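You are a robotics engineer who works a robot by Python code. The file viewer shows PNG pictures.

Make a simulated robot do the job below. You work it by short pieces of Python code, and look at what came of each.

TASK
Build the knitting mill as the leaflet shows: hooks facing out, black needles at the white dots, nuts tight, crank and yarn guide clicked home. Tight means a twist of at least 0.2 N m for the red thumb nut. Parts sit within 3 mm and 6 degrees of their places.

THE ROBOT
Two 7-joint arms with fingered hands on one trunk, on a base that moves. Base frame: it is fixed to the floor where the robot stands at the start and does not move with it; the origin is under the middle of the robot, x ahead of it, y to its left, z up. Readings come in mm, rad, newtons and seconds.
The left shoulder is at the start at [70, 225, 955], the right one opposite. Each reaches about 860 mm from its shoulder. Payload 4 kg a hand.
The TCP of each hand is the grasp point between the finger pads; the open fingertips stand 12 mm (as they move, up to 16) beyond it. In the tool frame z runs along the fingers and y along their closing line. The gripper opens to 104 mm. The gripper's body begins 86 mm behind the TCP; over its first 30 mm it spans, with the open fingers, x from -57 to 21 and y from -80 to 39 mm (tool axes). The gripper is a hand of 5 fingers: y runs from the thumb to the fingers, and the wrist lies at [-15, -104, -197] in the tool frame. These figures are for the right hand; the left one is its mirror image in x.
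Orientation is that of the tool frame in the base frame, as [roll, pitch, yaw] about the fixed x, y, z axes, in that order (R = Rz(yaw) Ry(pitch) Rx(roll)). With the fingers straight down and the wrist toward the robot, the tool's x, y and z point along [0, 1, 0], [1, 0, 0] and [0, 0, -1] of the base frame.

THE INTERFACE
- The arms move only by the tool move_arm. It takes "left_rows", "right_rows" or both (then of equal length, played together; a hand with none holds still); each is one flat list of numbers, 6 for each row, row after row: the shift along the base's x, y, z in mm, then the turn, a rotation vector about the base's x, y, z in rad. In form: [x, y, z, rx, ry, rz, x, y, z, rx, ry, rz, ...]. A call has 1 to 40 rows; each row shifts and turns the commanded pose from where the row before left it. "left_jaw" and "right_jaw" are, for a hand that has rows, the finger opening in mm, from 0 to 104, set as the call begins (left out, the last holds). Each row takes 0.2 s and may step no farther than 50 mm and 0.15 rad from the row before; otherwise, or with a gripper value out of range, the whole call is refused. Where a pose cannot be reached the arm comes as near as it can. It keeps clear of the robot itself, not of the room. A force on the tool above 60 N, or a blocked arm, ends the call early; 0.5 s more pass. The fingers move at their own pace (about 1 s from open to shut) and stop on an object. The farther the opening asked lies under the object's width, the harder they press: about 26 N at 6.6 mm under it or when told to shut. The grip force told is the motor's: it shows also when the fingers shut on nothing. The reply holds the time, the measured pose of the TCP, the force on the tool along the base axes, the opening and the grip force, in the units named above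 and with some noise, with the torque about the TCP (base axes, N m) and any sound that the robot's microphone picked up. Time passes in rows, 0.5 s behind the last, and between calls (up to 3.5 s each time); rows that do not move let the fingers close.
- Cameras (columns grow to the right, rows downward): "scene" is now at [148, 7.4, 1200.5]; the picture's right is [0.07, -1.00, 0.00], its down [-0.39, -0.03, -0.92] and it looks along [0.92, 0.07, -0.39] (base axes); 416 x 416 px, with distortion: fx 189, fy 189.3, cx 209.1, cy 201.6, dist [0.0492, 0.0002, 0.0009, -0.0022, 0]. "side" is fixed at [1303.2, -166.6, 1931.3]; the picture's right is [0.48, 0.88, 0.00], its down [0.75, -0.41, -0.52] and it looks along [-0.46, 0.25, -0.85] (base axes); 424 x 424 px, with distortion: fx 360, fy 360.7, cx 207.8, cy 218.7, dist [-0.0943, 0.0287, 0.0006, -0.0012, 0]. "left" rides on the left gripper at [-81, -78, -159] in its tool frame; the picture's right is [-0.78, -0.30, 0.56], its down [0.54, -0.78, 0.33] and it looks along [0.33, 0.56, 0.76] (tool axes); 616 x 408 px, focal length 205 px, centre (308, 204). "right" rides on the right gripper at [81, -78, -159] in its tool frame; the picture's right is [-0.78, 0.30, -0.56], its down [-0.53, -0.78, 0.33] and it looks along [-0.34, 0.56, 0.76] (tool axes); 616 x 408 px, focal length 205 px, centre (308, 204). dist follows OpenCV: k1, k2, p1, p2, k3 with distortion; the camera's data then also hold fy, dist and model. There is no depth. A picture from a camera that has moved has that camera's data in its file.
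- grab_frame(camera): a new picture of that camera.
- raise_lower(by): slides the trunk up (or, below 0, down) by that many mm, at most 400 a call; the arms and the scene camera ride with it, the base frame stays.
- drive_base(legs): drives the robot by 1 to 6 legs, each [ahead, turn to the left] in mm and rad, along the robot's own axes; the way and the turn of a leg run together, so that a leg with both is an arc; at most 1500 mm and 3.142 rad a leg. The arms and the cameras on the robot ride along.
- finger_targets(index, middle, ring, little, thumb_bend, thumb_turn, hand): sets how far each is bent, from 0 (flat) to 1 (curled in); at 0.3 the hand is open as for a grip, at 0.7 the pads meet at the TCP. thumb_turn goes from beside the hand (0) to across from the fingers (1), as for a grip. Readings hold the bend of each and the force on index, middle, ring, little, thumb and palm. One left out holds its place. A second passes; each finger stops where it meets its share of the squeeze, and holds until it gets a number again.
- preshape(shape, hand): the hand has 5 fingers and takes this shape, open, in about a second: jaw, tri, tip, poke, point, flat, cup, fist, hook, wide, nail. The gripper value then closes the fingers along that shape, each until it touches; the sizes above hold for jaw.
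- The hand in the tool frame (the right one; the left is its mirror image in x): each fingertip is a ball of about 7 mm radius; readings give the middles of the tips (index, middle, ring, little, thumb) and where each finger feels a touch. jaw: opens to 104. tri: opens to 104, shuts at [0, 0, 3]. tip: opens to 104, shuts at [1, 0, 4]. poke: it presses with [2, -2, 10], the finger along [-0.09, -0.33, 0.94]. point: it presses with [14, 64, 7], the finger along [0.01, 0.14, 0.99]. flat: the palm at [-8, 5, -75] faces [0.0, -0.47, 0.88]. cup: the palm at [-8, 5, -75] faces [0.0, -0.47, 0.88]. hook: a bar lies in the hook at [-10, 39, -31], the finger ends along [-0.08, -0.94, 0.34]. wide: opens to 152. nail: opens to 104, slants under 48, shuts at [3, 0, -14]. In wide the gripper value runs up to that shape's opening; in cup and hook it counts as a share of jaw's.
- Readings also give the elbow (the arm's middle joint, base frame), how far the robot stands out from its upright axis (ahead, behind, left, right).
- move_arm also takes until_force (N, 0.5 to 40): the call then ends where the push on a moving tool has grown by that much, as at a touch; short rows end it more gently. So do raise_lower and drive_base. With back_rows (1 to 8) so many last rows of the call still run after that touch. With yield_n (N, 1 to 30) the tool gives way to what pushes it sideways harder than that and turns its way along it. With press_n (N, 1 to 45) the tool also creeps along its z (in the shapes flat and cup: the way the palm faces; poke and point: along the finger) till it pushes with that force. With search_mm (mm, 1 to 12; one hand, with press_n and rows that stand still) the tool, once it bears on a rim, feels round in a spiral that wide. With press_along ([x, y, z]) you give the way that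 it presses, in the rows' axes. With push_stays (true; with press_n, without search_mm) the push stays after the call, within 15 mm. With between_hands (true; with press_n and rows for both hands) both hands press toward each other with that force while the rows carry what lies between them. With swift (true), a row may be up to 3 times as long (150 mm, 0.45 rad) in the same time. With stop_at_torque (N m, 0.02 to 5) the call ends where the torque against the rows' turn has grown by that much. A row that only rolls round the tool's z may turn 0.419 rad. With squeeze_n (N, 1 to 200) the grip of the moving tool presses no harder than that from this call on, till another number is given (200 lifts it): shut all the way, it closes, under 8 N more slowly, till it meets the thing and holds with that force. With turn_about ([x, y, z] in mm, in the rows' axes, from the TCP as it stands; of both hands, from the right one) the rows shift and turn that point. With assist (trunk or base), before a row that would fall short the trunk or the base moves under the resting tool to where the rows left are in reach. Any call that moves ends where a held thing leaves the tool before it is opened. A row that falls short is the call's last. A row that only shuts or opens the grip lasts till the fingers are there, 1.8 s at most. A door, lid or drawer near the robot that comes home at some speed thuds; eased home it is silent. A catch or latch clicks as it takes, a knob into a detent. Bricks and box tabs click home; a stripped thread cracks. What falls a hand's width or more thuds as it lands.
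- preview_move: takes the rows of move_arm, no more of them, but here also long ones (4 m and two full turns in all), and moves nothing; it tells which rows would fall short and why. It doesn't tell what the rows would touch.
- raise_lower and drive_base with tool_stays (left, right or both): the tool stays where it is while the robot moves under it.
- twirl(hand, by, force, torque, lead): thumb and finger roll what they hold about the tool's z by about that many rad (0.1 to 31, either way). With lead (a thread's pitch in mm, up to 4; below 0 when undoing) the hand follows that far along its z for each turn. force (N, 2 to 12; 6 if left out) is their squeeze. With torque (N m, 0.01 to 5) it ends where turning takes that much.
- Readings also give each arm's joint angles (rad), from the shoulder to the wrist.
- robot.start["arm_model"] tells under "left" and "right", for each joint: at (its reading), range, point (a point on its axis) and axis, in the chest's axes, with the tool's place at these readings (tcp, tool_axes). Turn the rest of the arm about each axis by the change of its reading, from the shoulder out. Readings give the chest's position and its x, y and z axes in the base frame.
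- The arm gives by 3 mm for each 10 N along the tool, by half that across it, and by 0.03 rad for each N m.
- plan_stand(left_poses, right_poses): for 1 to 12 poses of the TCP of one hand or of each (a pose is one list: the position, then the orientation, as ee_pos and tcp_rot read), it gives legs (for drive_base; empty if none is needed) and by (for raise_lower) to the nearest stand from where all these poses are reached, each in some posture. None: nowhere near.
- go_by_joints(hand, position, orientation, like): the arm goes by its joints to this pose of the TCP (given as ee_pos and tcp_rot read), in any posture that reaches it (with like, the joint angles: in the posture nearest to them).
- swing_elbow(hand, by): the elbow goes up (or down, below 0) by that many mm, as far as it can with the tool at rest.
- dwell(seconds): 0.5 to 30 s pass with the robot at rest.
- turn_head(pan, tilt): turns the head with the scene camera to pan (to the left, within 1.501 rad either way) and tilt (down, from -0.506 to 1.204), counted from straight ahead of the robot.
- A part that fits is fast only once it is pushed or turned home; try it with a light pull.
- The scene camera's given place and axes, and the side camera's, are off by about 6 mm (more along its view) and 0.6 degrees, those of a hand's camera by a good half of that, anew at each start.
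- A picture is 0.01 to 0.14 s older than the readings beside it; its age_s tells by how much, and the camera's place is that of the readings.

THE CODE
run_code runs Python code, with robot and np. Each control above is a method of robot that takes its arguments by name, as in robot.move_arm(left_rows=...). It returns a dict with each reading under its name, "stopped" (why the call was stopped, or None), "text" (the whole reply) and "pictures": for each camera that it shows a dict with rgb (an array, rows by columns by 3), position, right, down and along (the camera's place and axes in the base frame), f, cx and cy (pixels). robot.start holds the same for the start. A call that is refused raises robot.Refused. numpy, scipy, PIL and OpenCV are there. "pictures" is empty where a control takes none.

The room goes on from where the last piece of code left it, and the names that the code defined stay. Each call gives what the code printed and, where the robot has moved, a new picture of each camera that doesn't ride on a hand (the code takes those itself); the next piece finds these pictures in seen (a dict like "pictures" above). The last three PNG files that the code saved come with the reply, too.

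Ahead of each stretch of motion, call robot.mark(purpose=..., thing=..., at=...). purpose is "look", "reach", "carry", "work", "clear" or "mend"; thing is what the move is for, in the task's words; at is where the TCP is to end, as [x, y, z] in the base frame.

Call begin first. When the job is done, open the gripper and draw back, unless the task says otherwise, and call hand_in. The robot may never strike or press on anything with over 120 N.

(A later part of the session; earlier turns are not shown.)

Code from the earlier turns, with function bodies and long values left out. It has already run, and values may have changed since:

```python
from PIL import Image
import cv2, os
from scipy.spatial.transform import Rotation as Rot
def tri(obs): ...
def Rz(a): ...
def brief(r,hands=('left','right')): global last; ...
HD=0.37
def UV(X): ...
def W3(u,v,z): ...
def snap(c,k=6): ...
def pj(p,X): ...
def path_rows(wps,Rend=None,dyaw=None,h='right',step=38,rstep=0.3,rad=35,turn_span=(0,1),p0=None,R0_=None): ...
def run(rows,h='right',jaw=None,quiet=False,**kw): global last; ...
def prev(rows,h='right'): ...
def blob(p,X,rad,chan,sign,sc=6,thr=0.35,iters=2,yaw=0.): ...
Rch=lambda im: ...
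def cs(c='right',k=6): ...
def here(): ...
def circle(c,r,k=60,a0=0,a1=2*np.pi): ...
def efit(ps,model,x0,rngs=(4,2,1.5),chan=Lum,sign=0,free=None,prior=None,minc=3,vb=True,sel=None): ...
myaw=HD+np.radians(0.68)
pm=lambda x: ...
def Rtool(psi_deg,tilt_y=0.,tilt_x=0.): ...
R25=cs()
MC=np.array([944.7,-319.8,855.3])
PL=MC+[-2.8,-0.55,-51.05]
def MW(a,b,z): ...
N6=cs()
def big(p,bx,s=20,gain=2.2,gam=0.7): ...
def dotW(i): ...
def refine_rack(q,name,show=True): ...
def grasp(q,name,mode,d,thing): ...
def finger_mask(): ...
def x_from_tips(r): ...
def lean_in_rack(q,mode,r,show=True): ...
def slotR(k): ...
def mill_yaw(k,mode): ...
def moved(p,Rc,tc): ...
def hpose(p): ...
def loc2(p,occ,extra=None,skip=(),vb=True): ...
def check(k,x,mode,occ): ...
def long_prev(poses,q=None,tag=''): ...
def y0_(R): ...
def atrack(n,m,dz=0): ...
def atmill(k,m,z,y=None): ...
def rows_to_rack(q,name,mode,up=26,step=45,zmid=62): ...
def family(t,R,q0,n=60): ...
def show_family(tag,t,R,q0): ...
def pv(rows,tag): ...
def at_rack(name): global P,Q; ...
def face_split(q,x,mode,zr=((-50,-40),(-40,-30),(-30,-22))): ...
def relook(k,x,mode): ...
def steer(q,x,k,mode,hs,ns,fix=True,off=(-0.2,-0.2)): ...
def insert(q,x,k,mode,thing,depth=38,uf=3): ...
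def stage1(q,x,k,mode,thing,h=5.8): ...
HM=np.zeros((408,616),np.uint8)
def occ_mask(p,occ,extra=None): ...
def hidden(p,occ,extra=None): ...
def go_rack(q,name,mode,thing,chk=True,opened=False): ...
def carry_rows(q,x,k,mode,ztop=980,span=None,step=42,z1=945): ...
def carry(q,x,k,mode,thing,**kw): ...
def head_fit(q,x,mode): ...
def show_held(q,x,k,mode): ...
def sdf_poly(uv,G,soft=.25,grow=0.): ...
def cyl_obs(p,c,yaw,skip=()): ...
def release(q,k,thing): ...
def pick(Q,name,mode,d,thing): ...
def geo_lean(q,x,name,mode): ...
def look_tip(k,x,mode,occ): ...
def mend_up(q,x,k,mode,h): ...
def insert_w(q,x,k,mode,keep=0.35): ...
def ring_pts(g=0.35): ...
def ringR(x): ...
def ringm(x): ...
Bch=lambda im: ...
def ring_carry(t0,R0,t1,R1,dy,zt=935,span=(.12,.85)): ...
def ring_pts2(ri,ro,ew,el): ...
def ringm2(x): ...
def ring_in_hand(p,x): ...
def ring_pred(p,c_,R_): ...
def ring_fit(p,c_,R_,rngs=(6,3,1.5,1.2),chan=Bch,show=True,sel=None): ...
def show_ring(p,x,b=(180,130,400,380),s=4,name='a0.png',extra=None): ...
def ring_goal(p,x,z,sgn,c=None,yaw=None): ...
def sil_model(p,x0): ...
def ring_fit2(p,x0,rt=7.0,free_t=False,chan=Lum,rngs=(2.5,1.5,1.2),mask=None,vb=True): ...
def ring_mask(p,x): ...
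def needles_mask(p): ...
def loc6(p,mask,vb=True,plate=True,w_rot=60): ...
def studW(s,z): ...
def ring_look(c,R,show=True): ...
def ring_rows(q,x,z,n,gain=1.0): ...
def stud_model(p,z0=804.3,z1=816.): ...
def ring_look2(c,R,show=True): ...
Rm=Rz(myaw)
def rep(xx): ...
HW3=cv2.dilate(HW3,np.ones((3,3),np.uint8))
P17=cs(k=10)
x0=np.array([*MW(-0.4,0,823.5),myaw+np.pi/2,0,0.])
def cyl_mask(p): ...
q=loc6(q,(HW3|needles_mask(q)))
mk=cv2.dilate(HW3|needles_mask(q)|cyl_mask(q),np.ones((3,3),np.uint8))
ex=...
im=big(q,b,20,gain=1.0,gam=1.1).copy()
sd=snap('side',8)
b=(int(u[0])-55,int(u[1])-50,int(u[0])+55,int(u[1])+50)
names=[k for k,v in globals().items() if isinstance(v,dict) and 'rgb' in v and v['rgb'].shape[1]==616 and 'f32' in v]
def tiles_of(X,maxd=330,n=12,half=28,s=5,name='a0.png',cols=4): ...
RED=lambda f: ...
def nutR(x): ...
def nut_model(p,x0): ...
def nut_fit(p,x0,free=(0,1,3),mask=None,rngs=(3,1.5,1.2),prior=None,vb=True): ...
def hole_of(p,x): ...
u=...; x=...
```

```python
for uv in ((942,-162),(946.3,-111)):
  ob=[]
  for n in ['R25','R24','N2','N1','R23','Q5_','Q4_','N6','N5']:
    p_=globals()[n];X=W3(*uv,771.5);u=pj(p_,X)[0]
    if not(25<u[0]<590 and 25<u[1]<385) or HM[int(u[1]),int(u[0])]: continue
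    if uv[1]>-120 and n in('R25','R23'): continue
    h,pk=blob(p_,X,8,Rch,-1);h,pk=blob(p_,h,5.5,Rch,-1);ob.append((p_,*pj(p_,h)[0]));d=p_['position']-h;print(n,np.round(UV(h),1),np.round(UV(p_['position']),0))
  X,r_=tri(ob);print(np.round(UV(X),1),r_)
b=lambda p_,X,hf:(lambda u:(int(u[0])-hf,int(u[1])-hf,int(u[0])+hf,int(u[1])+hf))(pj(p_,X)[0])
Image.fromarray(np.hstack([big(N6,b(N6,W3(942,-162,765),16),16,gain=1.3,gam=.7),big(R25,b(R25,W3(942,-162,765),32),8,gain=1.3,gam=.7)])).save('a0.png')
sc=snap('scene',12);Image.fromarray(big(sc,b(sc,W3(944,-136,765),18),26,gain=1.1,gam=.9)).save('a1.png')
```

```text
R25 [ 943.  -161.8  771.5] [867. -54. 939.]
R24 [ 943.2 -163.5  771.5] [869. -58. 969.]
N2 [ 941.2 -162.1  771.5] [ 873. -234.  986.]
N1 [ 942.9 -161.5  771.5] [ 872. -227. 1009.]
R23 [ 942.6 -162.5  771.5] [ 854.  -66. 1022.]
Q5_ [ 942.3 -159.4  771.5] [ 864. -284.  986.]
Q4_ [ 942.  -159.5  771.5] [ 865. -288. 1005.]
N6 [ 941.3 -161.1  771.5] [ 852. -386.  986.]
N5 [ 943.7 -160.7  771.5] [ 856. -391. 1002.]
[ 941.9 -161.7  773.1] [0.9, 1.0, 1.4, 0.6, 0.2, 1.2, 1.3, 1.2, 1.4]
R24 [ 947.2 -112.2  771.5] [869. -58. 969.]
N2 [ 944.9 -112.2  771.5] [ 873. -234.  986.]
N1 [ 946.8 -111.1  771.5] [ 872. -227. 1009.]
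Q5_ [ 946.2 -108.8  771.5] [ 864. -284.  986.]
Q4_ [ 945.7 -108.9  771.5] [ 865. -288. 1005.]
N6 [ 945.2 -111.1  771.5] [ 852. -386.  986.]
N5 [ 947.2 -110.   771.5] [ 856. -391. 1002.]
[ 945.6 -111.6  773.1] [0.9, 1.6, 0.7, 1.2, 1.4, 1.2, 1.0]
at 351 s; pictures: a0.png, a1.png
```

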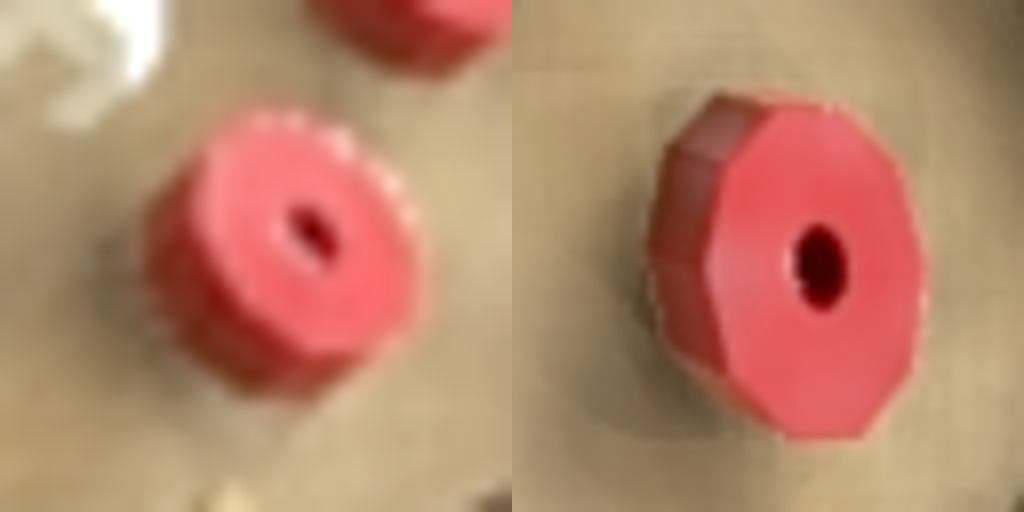

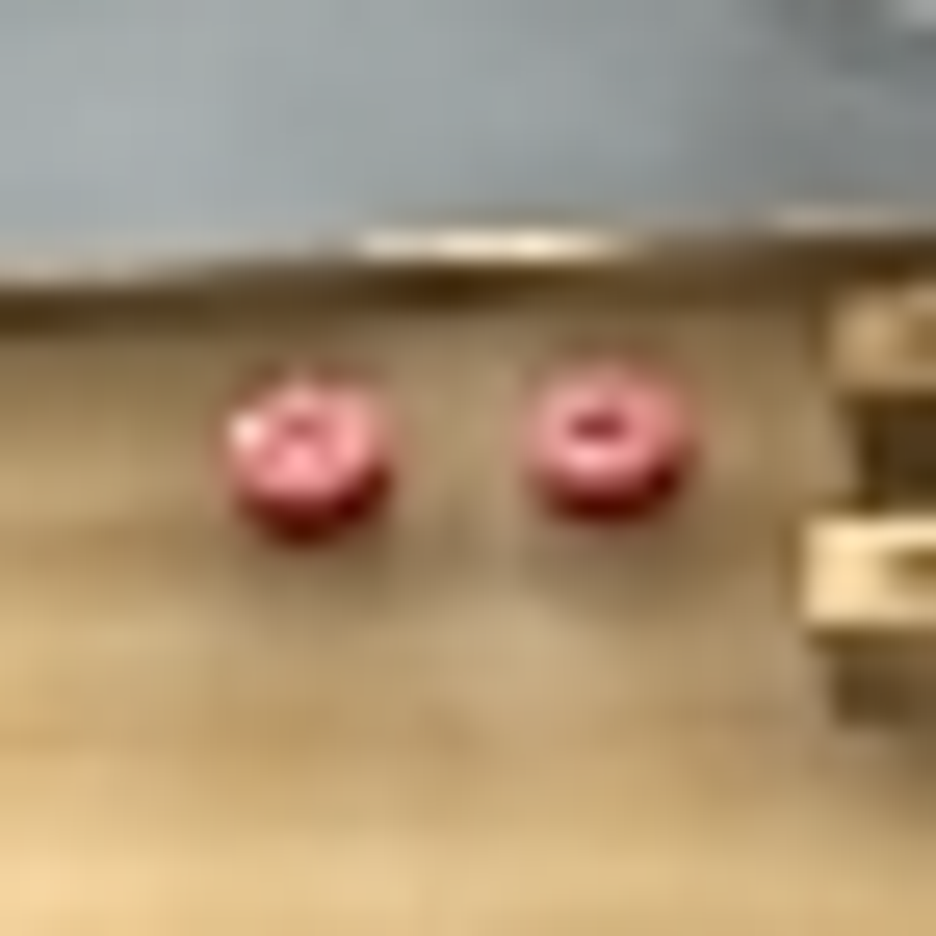

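```python
t,Rt=here();eA_=Rm[:,0]
NA=W3(941.9,-161.7,772.6);NB=W3(945.6,-111.6,772.6)
up=t+4*eA_+[0,0,62]
for ts in ((0.08,1),(0.08,.85),(0.2,1)):
    rows=path_rows([up,W3(810,-450,935),W3(942,-175,850),W3(941.9,-161.7,806)],Rtool(50),dyaw=np.radians(-130),turn_span=ts,rad=25,p0=t,R0_=Rt);pv(rows,str(ts))
rows=path_rows([up,W3(810,-450,935),W3(942,-175,850),W3(941.9,-161.7,806)],Rtool(50),dyaw=np.radians(-130),turn_span=(0.08,.92),rad=25,p0=t,R0_=Rt);prev(rows)
print(np.round(rows[:6],2))
```

```text
(0.08, 1) 21 every row is in reach
(0.08, 0.85) 23 every row is in reach
(0.2, 1) 23 every row is in reach
22 rows: every row is in reach
[[ 1.12  0.45 18.79  0.    0.    0.  ]
 [ 1.63  5.37 35.    0.   -0.   -0.02]
 [-2.18 25.94  8.18  0.   -0.01 -0.12]
 [-2.94 28.27 -0.02 -0.   -0.01 -0.12]
 [-2.94 28.27 -0.02 -0.   -0.01 -0.12]
 [-2.94 28.27 -0.02 -0.   -0.01 -0.12]]
at 351 s; pictures: scene, side
```

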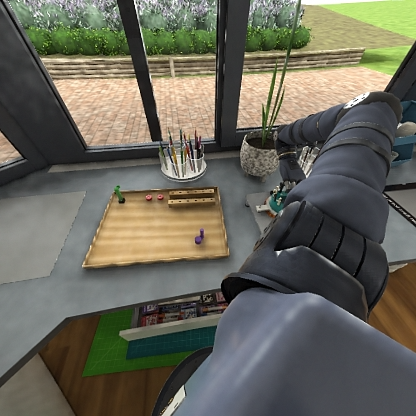

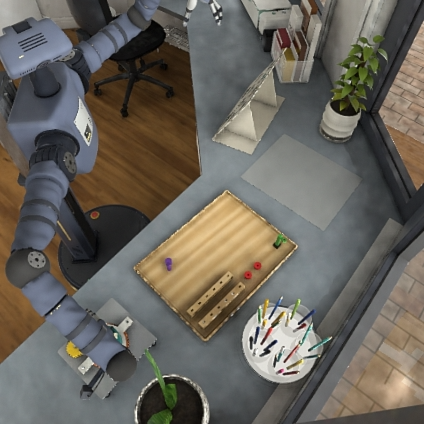

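```python
robot.mark(purpose='reach',thing='red thumb nut',at=[float(v) for v in W3(941.9,-161.7,771)])
r=run(rows)
if not r['stopped']:
    last=robot.preshape(shape='tip',hand='right');brief(last,['right']);print(last['right_fingertips'])
    PA=cs(k=8)
    h,pk=blob(PA,NA,8,Rch,-1);h,pk=blob(PA,h,5.5,Rch,-1)
    xa=nut_fit(PA,[*h,HD+np.radians(14),12.8,10.5,0,0],free=(0,1,3,4,5));print(UV(h),UV(xa[:3]),np.degrees(xa[3]-HD)%36,xa[4:6],UV(hpose(PA)[0]))
    Image.fromarray(big(PA,(0,0,616,408),2,gain=1.1,gam=.9)).save('a0.png')
```

```text
t=356.1 stopped=None
 right: pos [936.2 190.4 808.6] rot [-3.141, 0.002, 2.817] F [-0.3 -0.9  0. ] T [-0.01  0.03 -0.01] gap 133.9 grip 0.1 ff [0.1, 0.0, 0.0, 0.0, 0.0, 0.1] q [ 0.54  0.67 -0.13  1.31 -2.39  1.19  3.  ] elbow [ 768.7 -179.8  945.6]
  > right joints allow a turn about the tool's z of: [0.175, -1.047]
t=357.0 stopped=None
 right: pos [936.4 190.5 809. ] rot [-3.141, 0.0, 2.817] F [ 0.1 -0.2  0.4] T [ 0.   -0.01  0.  ] gap 98.9 grip 0.0 ff [0.0, 0.1, 0.0, 0.1, 0.0, 0.0] q [ 0.54  0.67 -0.13  1.31 -2.39  1.19  3.  ] elbow [ 770.2 -181.4  942.7]
[[1.3, 59.1, 1.9], [-8.7, -3.0, -42.6], [-25.9, -7.5, -50.0], [-37.3, -7.4, -55.8], [1.2, -60.7, 1.7]]
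  n [26] med 0.07 inl 24
[ 942.16 -162.58  772.6 ] [ 942.21 -162.67  772.6 ] 13.384912272013112 [12.58 11.1 ] [ 940.17 -161.18  809.77]
at 357 s; pictures: scene, side, a0.png
```

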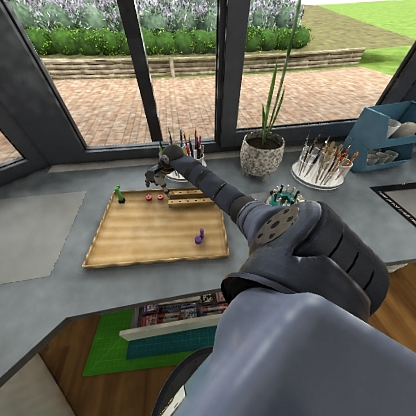

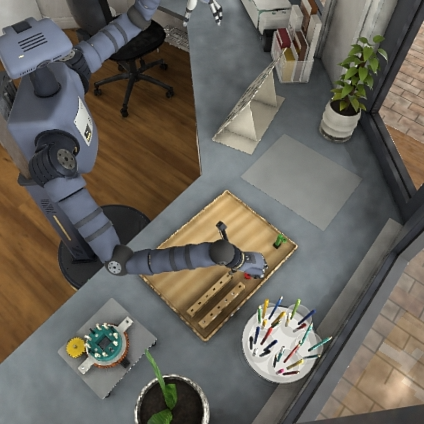

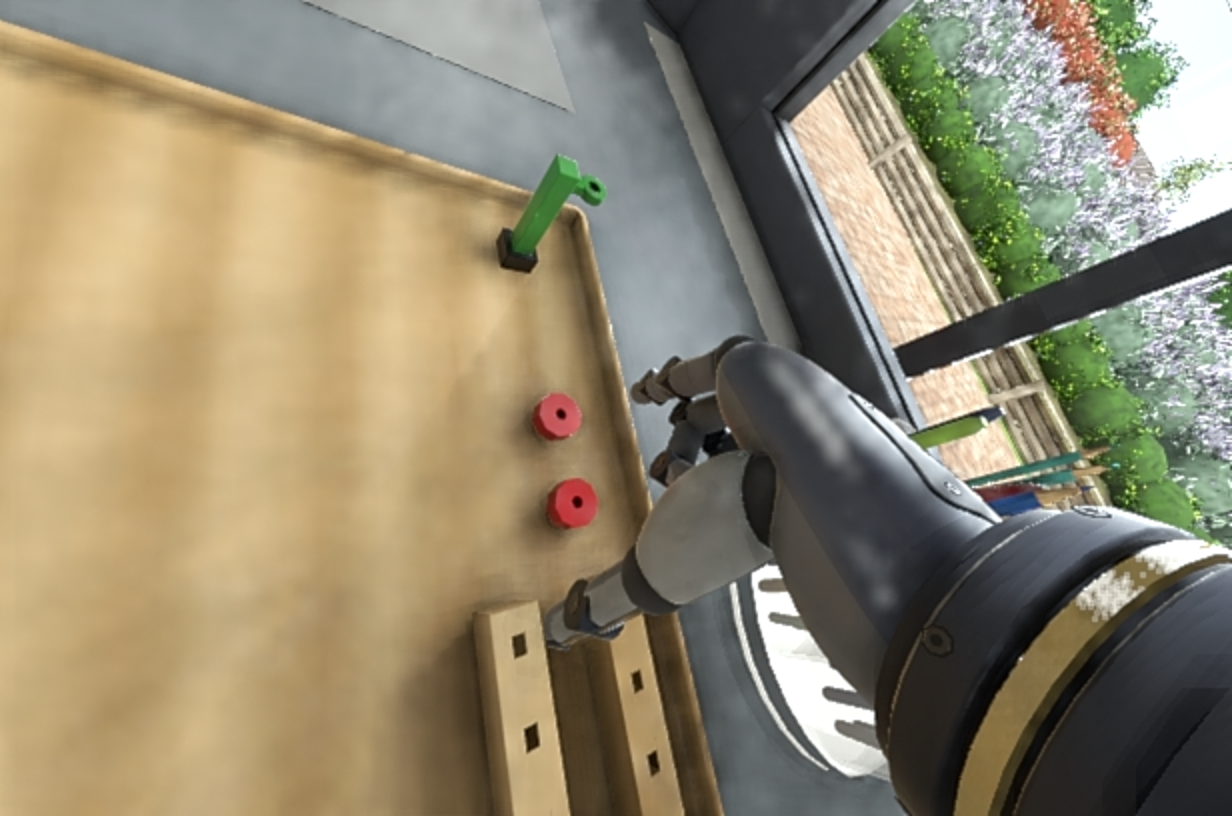

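```python
sd=snap('side',12);sc=snap('scene',12)
Image.fromarray(np.hstack([big(sd,b(sd,MC-[0,0,25],42),9,gain=1.1,gam=.9),big(sc,b(sc,MC-[0,0,25],42),9,gain=1.1,gam=.9)])).save('a0.png')
t,Rt=hpose(PA);Rg=Rtool(49.4)
g=xa[:3]+[0,0,-5.0]-Rg@np.array([0.8,-0.8,3.8]);print(g,UV(g),g-t)
dn=path_rows([g+[0,0,14],g],Rg,p0=t,R0_=Rt,step=14,rad=8);print(np.round(dn,1))
for ps in (-20,0,14,30):
    hv=studW(-1,838.5+11+22)
    up=path_rows([g+[0,0,60],W3(800,-480,925),MW(-20,-90,925),hv],Rtool(ps),p0=g,R0_=Rg,rad=30)
    pv(dn+up,str(ps))
```

```text
[938.29 189.54 771.4 ] [ 943.33 -162.59  771.4 ] [  3.46  -0.17 -38.37]
[[  0.9  -0.   -6.4   0.    0.   -0. ]
 [  1.8  -0.1 -12.7   0.    0.   -0. ]
 [  0.8  -0.  -12.8   0.    0.   -0. ]
 [  0.    0.   -6.4   0.    0.   -0. ]]
-20 24 every row is in reach
0 24 every row is in reach
14 24 every row is in reach
30 24 every row is in reach
at 357 s; pictures: scene, side, a0.png
```

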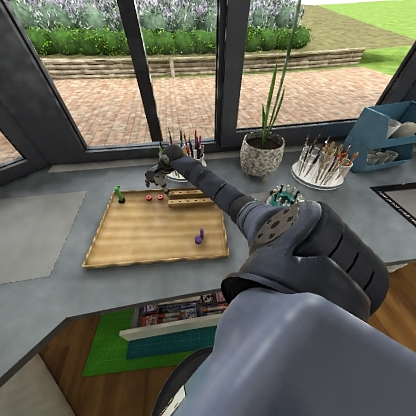

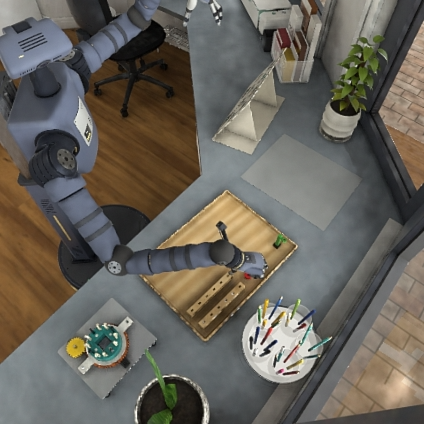

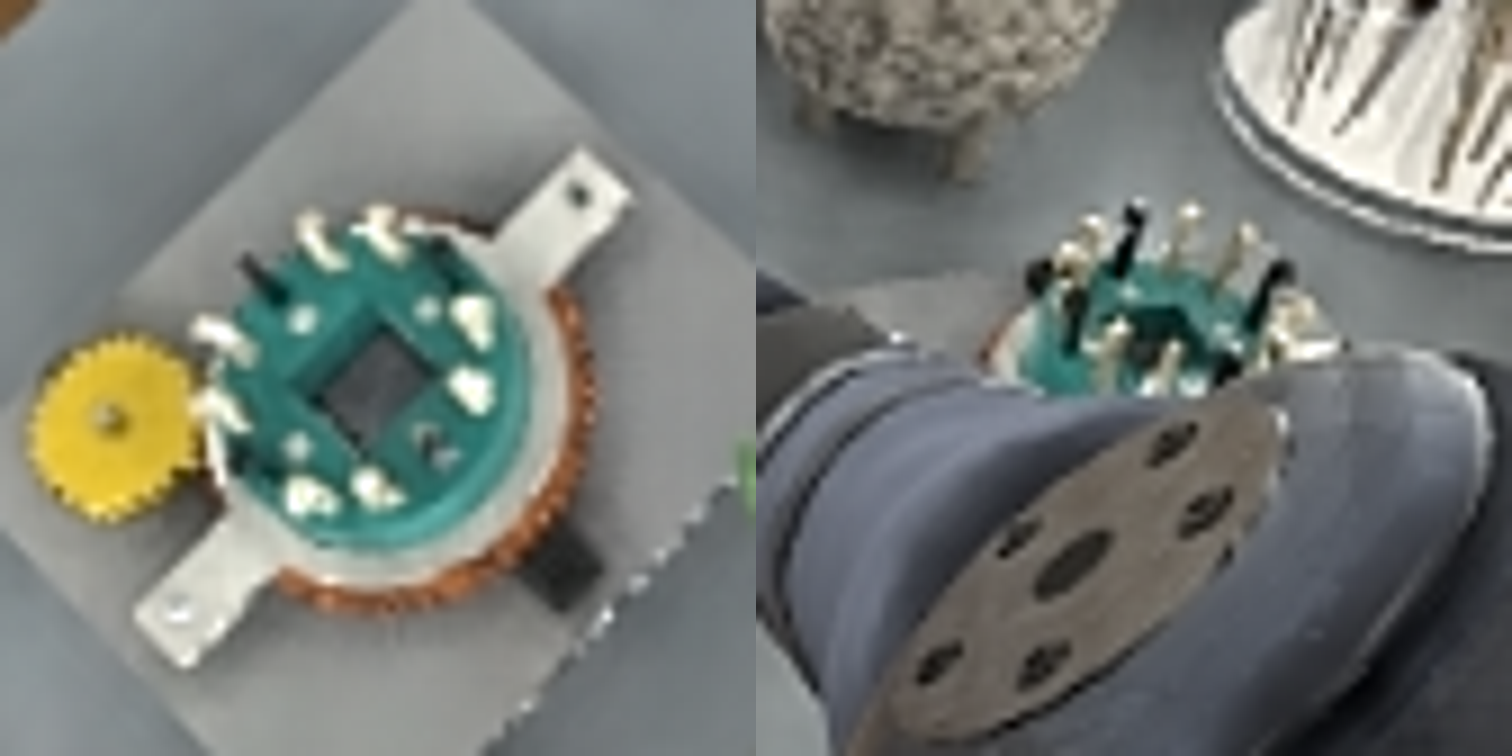

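```python
dn=path_rows([g+[0,0,14],g],Rg,p0=t,R0_=Rt,step=10,rad=8)
r=run(dn,jaw=40)
print(r['right_fingertips'])
PB=cs(k=8);tb,Rb=hpose(PB)
h,pk=blob(PB,xa[:3],5.5,Rch,-1)
print('hole in hand',((h-tb)@Rb).round(2),UV(tb))
Image.fromarray(big(PB,(250,170,370,290),8,gain=1.1,gam=.9)).save('a0.png')
```

```text
t=358.5 stopped=None
 right: pos [940.1 190.7 770. ] rot [-3.141, 0.002, 2.807] F [ 0.5 -0.1 -0.6] T [0.03 0.   0.  ] gap 40.7 grip 0.1 ff [0.1, 0.0, 0.0, 0.1, 0.0, 0.1] q [ 0.52  0.64 -0.14  1.23 -2.4   1.09  2.96] elbow [ 757.4 -177.4  933.5]
  > right joints allow a turn about the tool's z of: [0.175, -1.047]
[[0.3, 26.7, 4.4], [-9.6, -3.9, -46.8], [-24.7, -6.6, -55.6], [-35.8, -9.2, -61.2], [0.5, -28.8, 2.8]]
hole in hand [ 0.41 -0.22 -1.54] [ 942.6  -162.56  771.06]
at 358 s; pictures: scene, side, a0.png
```

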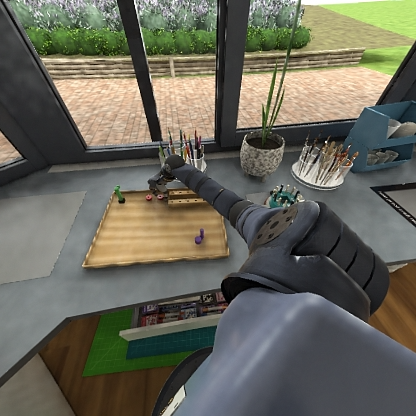

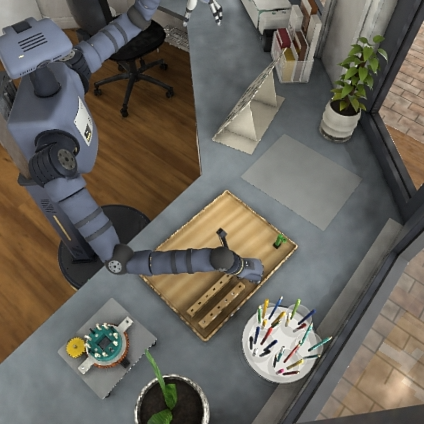

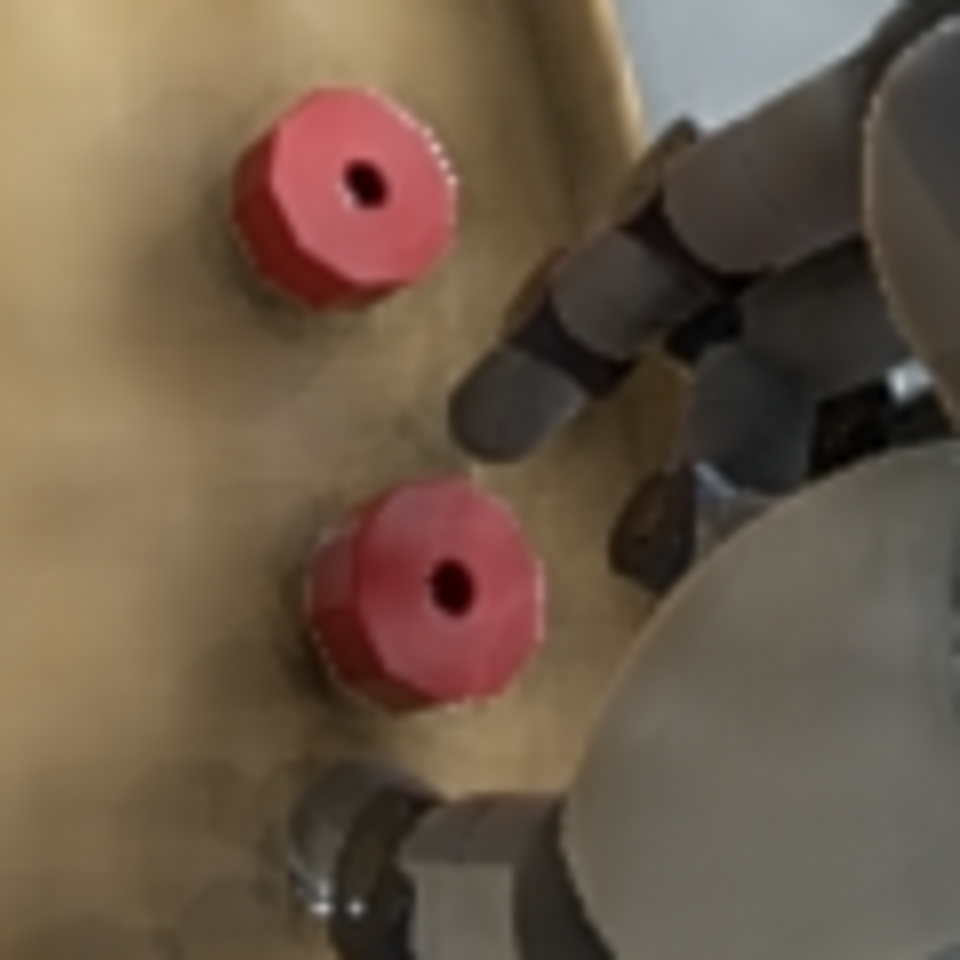

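```python
robot.mark(purpose='reach',thing='red thumb nut',at=[float(v) for v in tb])
r=run([[0,0,0,0,0,0]],jaw=10,squeeze_n=12)
print(r['right_fingertips'],r.get('right_touch'))
PC=cs(k=8);tc,Rc=hpose(PC)
Image.fromarray(big(PC,(270,200,350,280),12,gain=1.1,gam=.9)).save('a0.png')
h,pk=blob(PC,xa[:3],5.5,Rch,-1);print('hole in hand',((h-tc)@Rc).round(2),UV(tc))
```

```text
t=359.8 stopped=None
 right: pos [940.1 190.6 770.1] rot [-3.141, 0.002, 2.807] F [ 0.2  0.5 -0.4] T [-0.04  0.01  0.  ] gap 21.7 grip 11.6 ff [10.2, 0.0, 0.0, 0.1, 10.1, 0.1] q [ 0.52  0.64 -0.14  1.23 -2.4   1.09  2.96] elbow [ 757.4 -177.4  933.5]
  > left_mean force: [0.2, 0.04, -0.06]
  > right_mean force: [-0.02, 0.15, 0.26]
  > right joints allow a turn about the tool's z of: [0.175, -1.047]
[[0.3, 17.6, 4.2], [-8.6, -2.7, -52.8], [-25.1, -6.9, -60.7], [-36.0, -7.6, -66.2], [-0.2, -18.1, 3.6]] [[-1.2, 12.2, 3.9], None, None, None, [0.8, -13.0, 2.5]]
hole in hand [-0.11  0.6  -1.42] [ 942.63 -162.59  771.18]
at 360 s; pictures: scene, side, a0.png
```

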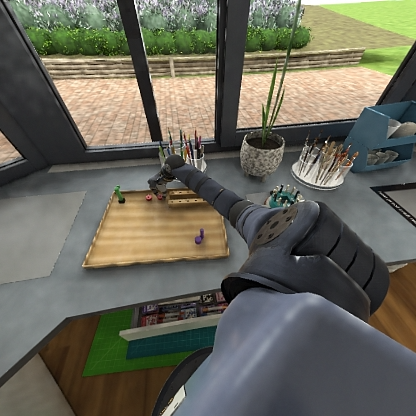

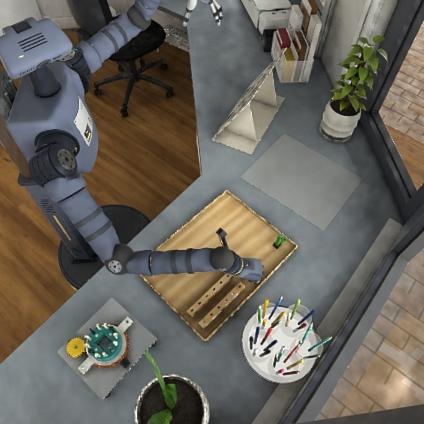

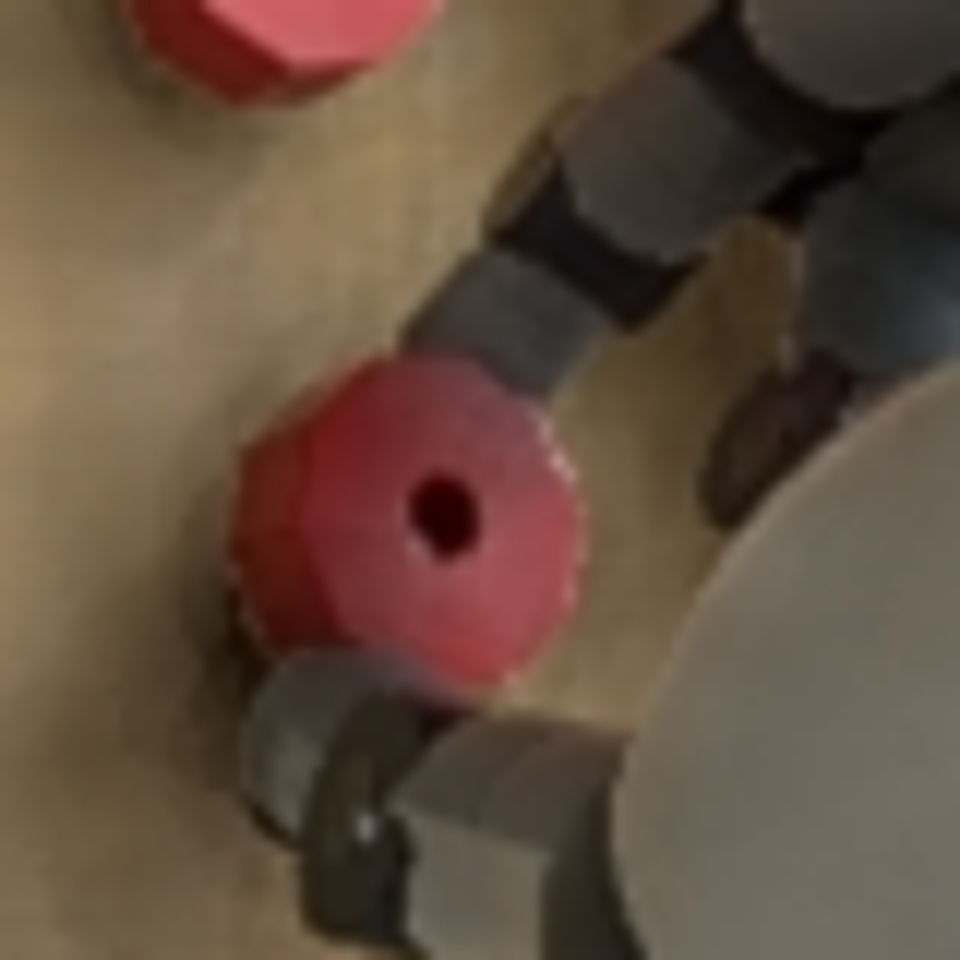

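```python
nh=np.array([0.4,0.0,-2.4])
R1=Rtool(5);hv=studW(-1,838.5+15+16.2)-R1@nh;print(hv)
rows=path_rows([tc+[0,0,70],W3(810,-500,935),[hv[0],hv[1],935],hv],R1,p0=tc,R0_=Rc,rad=30,turn_span=(0.05,.85))
if prev(rows):
    robot.mark(purpose='carry',thing='red thumb nut',at=[float(v) for v in hv])
    r=run(rows)
    PD=cs(k=10);Image.fromarray(big(PD,(60,60,400,400),3,gain=1.1,gam=.9)).save('a0.png')
    Image.fromarray(big(PD,(250,200,350,300),10,gain=1.1,gam=.9)).save('a1.png')
```

```text
[ 977.95 -403.86  867.3 ]
21 rows: every row is in reach
t=364.5 stopped=None
 right: pos [ 980.8 -403.9  864.1] rot [3.14, -0.001, 2.03] F [0.4 0.1 0.1] T [ 0.    0.03 -0.02] gap 21.9 grip 12.1 ff [11.3, 0.0, 0.0, 0.1, 11.2, 0.1] q [-0.31  0.49  1.66  1.74 -2.38  1.7   2.58] elbow [ 647.3 -389.5  885.5]
  > right joints allow a turn about the tool's z of: [0.524, -2.443]
at 364 s; pictures: scene, side, a0.png, a1.png
```

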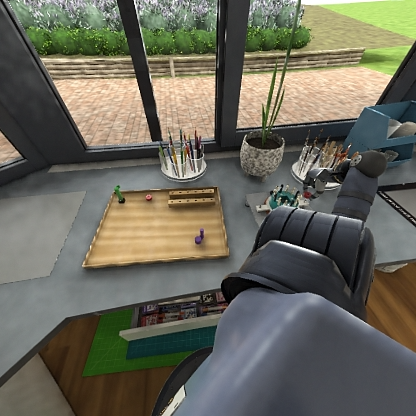

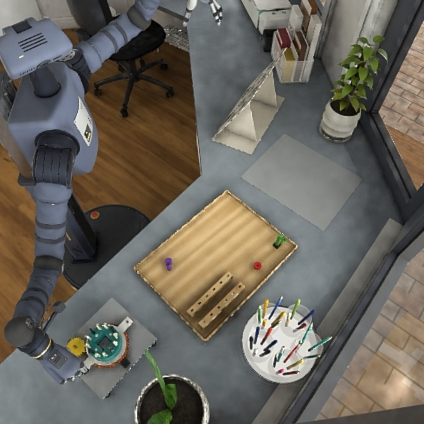

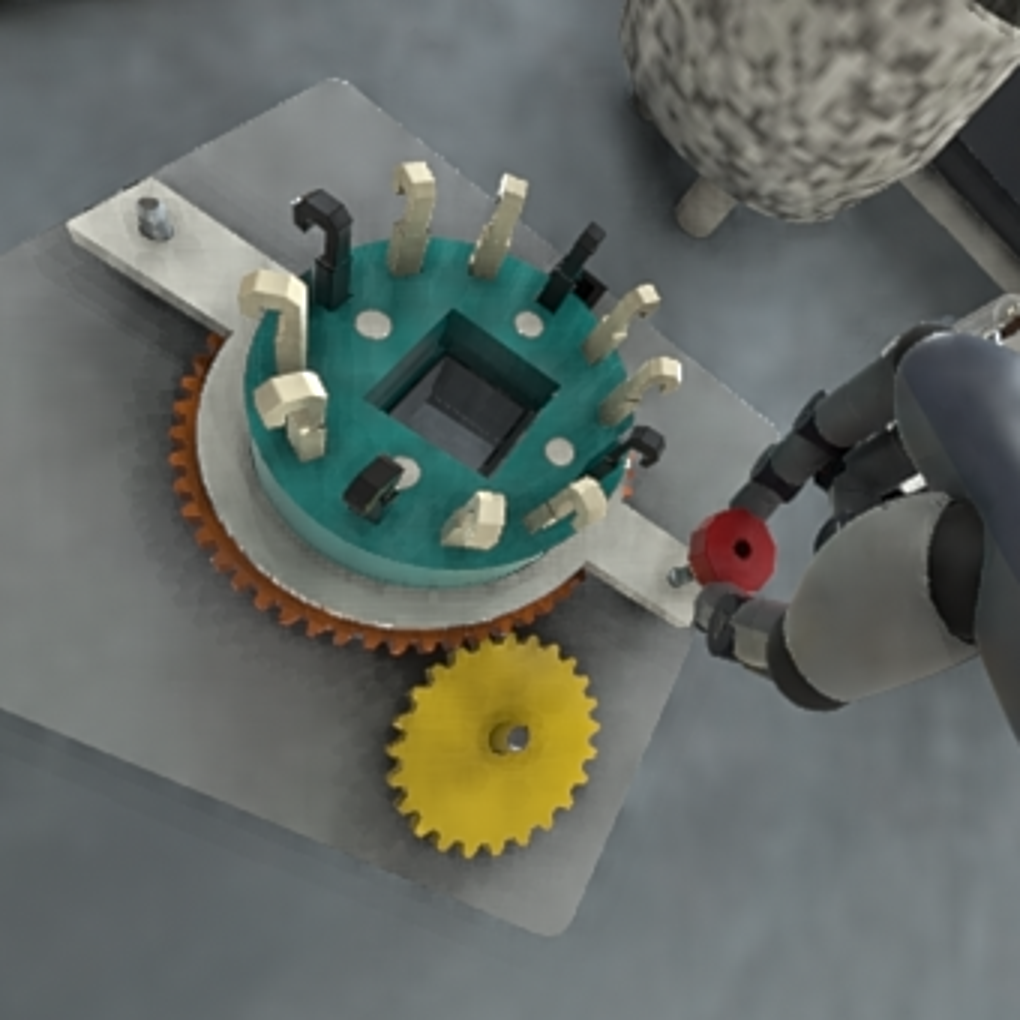

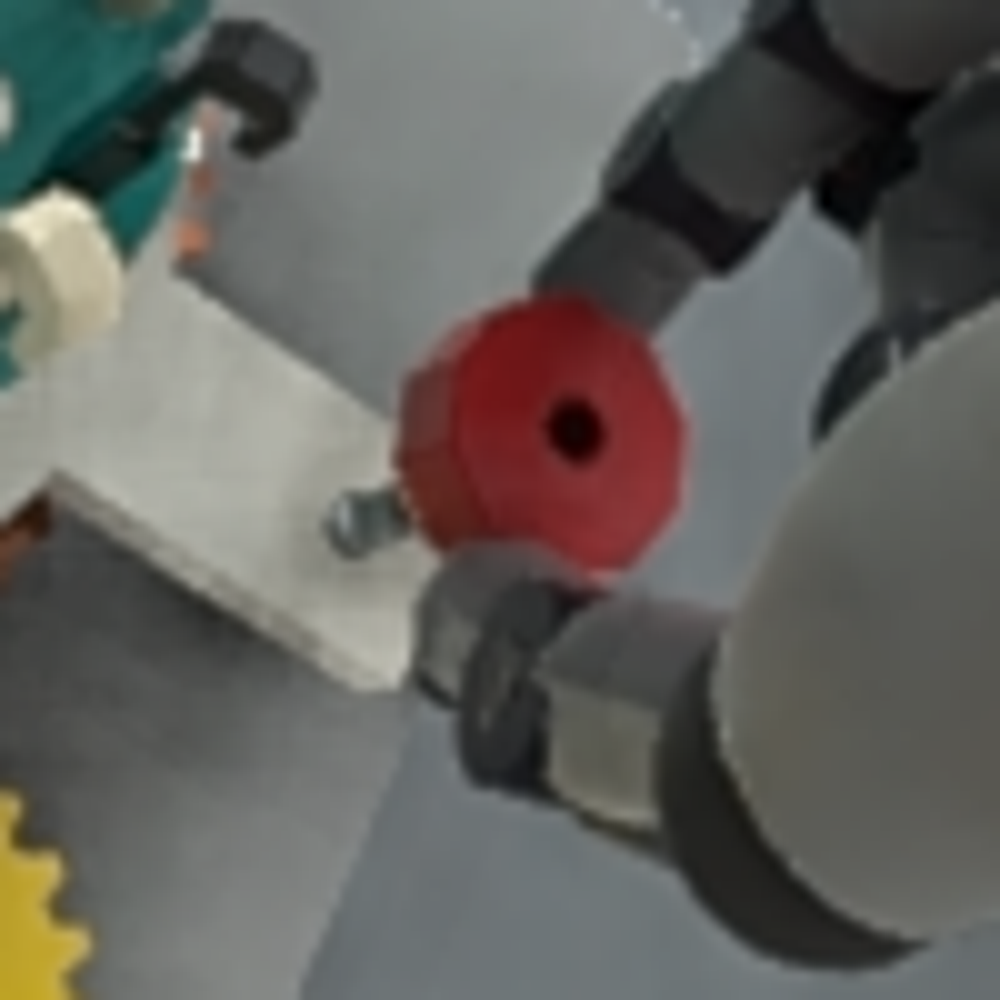

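```python
def nut_mask(p,nh_):
    t,Rt=hpose(p);m=np.zeros((408,616),np.uint8);c=t+Rt@nh_
    V=np.vstack([circle(c,14.5,20)[0],circle(c-[0,0,12],14.5,20)[0]]);cv2.fillConvexPoly(m,cv2.convexHull(np.round(pj(p,V)).astype(np.int32)),1);return m
HN=HM.copy()
cv2.fillPoly(HN,[(np.array([[405,690],[410,590],[470,535],[610,590],[720,600],[760,480],[810,400],[830,200],[650,340],[525,290],[600,170],[760,0],[1000,0],[1000,1000],[800,980],[660,870],[460,790]])/10+[250,200]).astype(np.int32)],1)
def mill_loc(p,extra=None,vb=True):
    mk=HN|needles_mask(p)|ring_mask(p,xR)|cyl_mask(p)
    return mk
xR=np.array([*MW(-0.4,0,824.5),myaw+np.pi/2,0,0,7.6])
def loc7(p,hm,vb=True):
    q=p
    for i in range(2):
        top=np.zeros((408,616),np.uint8);cv2.fillConvexPoly(top,np.round(pj(q,circle(MC,40,30)[0])).astype(np.int32),1)
        mk=hm|needles_mask(q)|((ring_mask(q,xR)|cyl_mask(q))&(1-top))
        q=loc6(q,mk,vb=vb and i==1)
    if vb: print('  moved',(q['position']-p['position']).round(2))
    return q
QD=loc7(PD,HN|nut_mask(PD,nh))
mk=cv2.dilate(HN|needles_mask(QD)|cyl_mask(QD)|nut_mask(QD,nh),np.ones((3,3),np.uint8))
x=ring_fit2(QD,xR,rt=7.6,rngs=(3,1.5,1.2),mask=mk,vb=True);rep(x);print(x)
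ex=np.vstack([circle(studW(s_,z),r_,12)[0] for s_ in(1,-1) for z,r_ in((824.5,3),(838.5,2))]+[circle(MC,48.5,60)[0]]+[circle(dotW(i),4,8)[0] for i in range(4)]+[pm([*PL,myaw,103.3,115.6])[0]])
show_ring(QD,x,b=(70,80,340,300),s=5,extra=ex)
T=[]
for s_ in (1,-1):
    bx=b(QD,studW(s_,830),16);im=big(QD,bx,18,gain=1.2,gam=1.).copy()
    for X in (circle(studW(s_,824.5),3,12)[0],circle(studW(s_,838.5),2,12)[0]):
        for u,v in (pj(QD,X)-bx[:2]+.5)*18-.5: cv2.circle(im,(int(u),int(v)),2,(255,0,0),-1)
    T.append(im)
Image.fromarray(np.hstack(T)).save('a1.png')
td,Rd=hpose(QD);h,pk=blob(QD,td+Rd@nh,5.5,Rch,-1);print('hole in hand',((h-td)@Rd).round(2),'to stud',((h-studW(-1,838.5))@Rm).round(2))
```

```text
dots 3 res px [0.43, -0.04, 0.25, -0.05, -0.01, -0.01] plate 74 0.24 moved [0. 0. 0.]
  moved [2.97 1.19 0.84]
  n [96] med 0.07 inl 90
bottom centre [ -0.28   0.13 -36.53] z 818.8 normal [-0.   -0.01  1.  ] yaw -0.13 [array([  0.42,   0.13, -19.21]), array([  0.02,   0.13, -20.24])]
[ 944.39 -319.83  826.17    1.95   -0.     -0.01    7.6 ]
hole in hand [-0.02  0.29 -2.41] to stud [ 3.37 -0.05 28.32]
at 364 s; pictures: a0.png, a1.png
```

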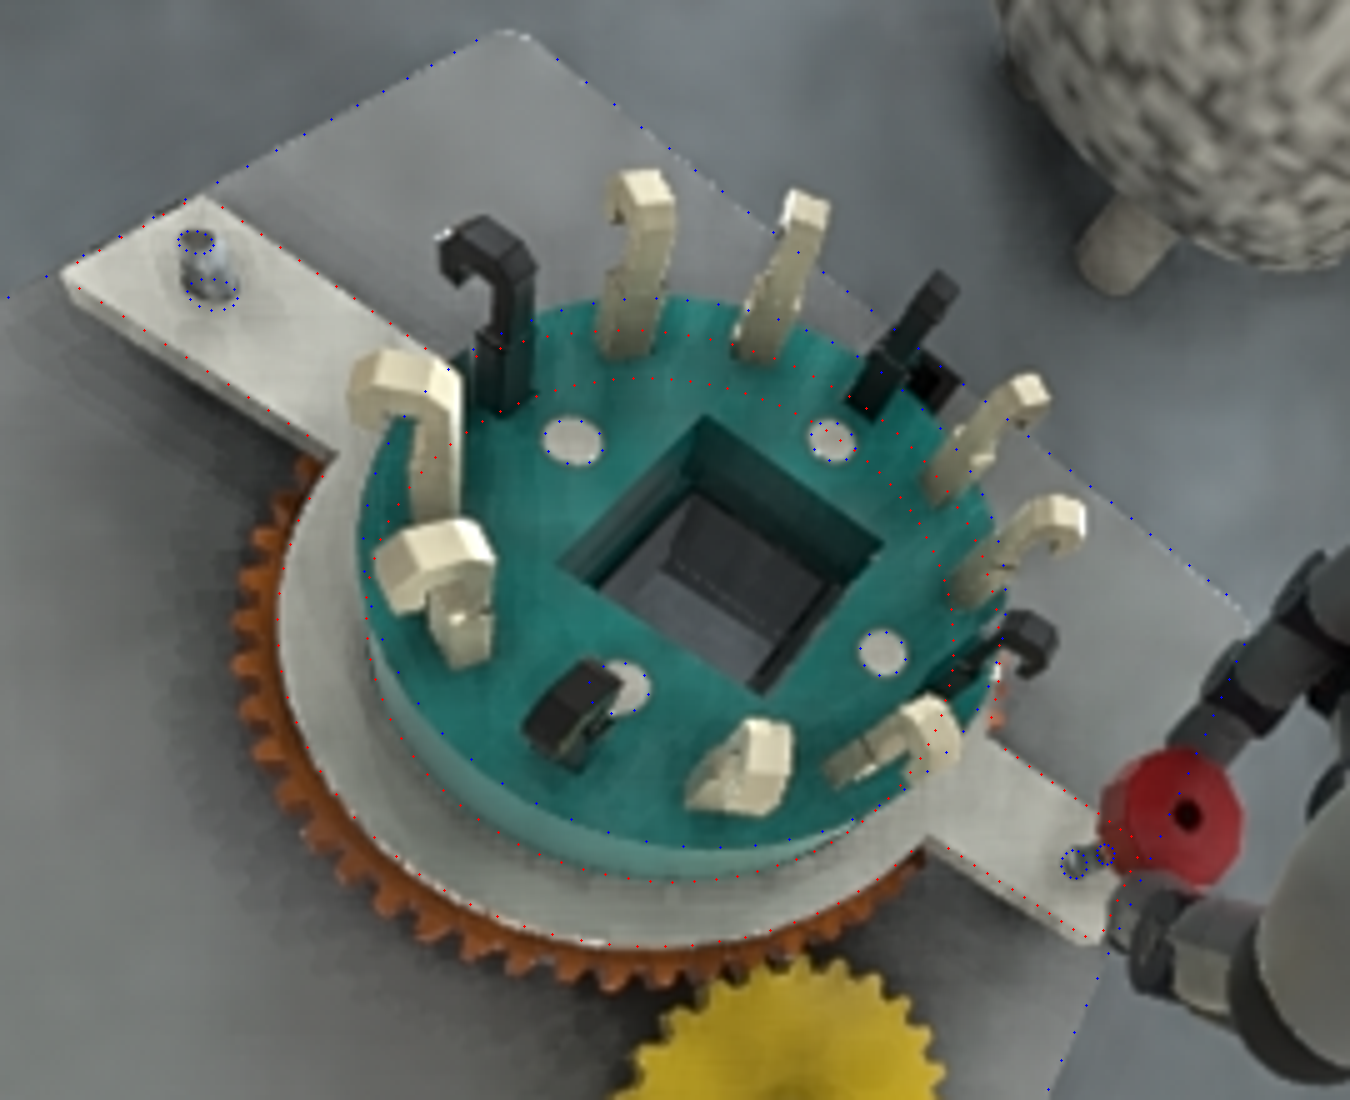

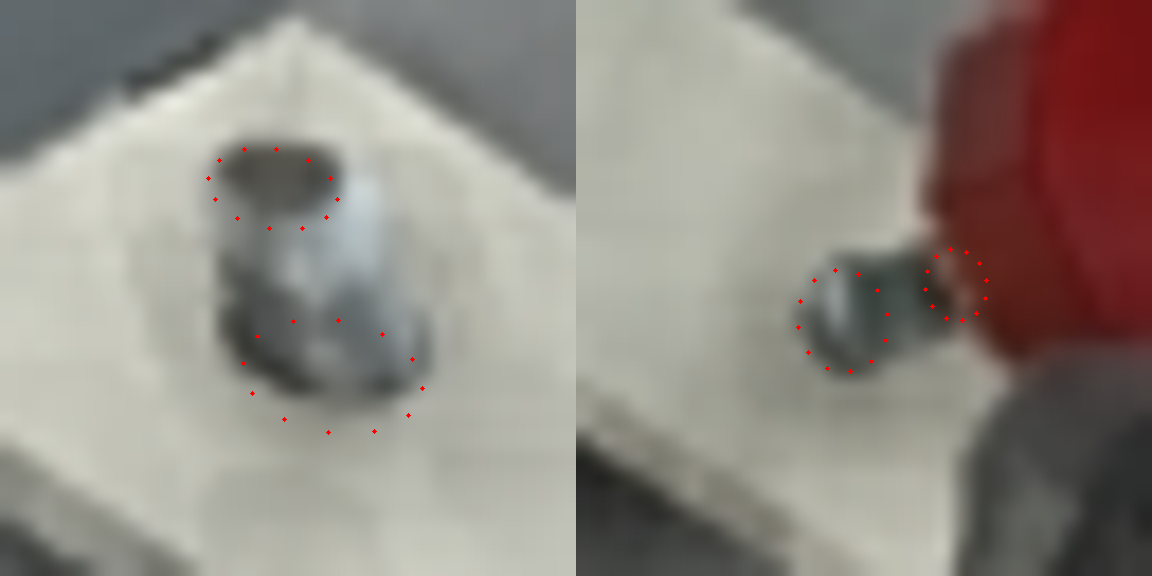

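```python
xR=x.copy()
def nut_now(p,zin=-3.0,vb=True):
    q=loc7(p,HN|nut_mask(p,np.array([0.3,0,zin])),vb=vb);t,Rt=hpose(q);h,pk=blob(q,t+Rt@np.array([0.3,0,zin]),5.5,Rch,-1)
    return q,t,Rt,h
q,td,Rd,h=nut_now(PD);print(((h-td)@Rd).round(2),((h-studW(-1,838.5))@Rm).round(2),Rd[:,2])
dv=studW(-1,838.5+16.5+4)-h;print(dv)
robot.mark(purpose='carry',thing='red thumb nut',at=[float(v) for v in td+dv])
r=run([[*(dv/2),0,0,0]]*2)
PE=cs(k=10);QE,te,Re,h=nut_now(PE);print(((h-te)@Re).round(2),'to stud',((h-studW(-1,838.5))@Rm).round(2))
bx=(250,200,350,300);im=big(QE,bx,10,gain=1.1,gam=.9).copy()
for X in (circle(studW(-1,826.2),3,12)[0],circle(studW(-1,838.5),2,12)[0],ringm(xR)[0]):
    for u,v in (pj(QE,X)-bx[:2]+.5)*10-.5: cv2.circle(im,(int(u),int(v)),2,(0,0,255),-1)
Image.fromarray(im).save('a0.png')
```

```text
dots 3 res px [0.43, -0.04, 0.25, -0.05, -0.01, -0.01] plate 73 0.26 moved [0. 0. 0.]
  moved [2.97 1.19 0.84]
[ 0.29 -0.01 -3.  ] [ 3.06  0.23 28.91] [-0.01  0.   -1.  ]
[-2.76 -1.35 -8.41]
t=365.3 stopped=None
 right: pos [ 978.6 -405.   855.7] rot [3.14, 0.001, 2.03] F [ 0.4  0.2 -0.4] T [-0.03  0.04 -0.02] gap 21.9 grip 12.0 ff [11.2, 0.1, 0.0, 0.1, 11.3, 0.0] q [-0.31  0.47  1.66  1.74 -2.38  1.68  2.57] elbow [ 641.3 -385.9  884.8]
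  > right joints allow a turn about the tool's z of: [0.524, -2.618]
dots 3 res px [0.53, -0.23, 0.51, -0.01, 0.02, -0.03] plate 66 0.22 moved [-0.  0.  0.]
  moved [2.4  0.3  1.14]
[ 0.29 -0.05 -3.  ] to stud [-0.34  0.88 20.31]
at 365 s; pictures: scene, side, a0.png
```

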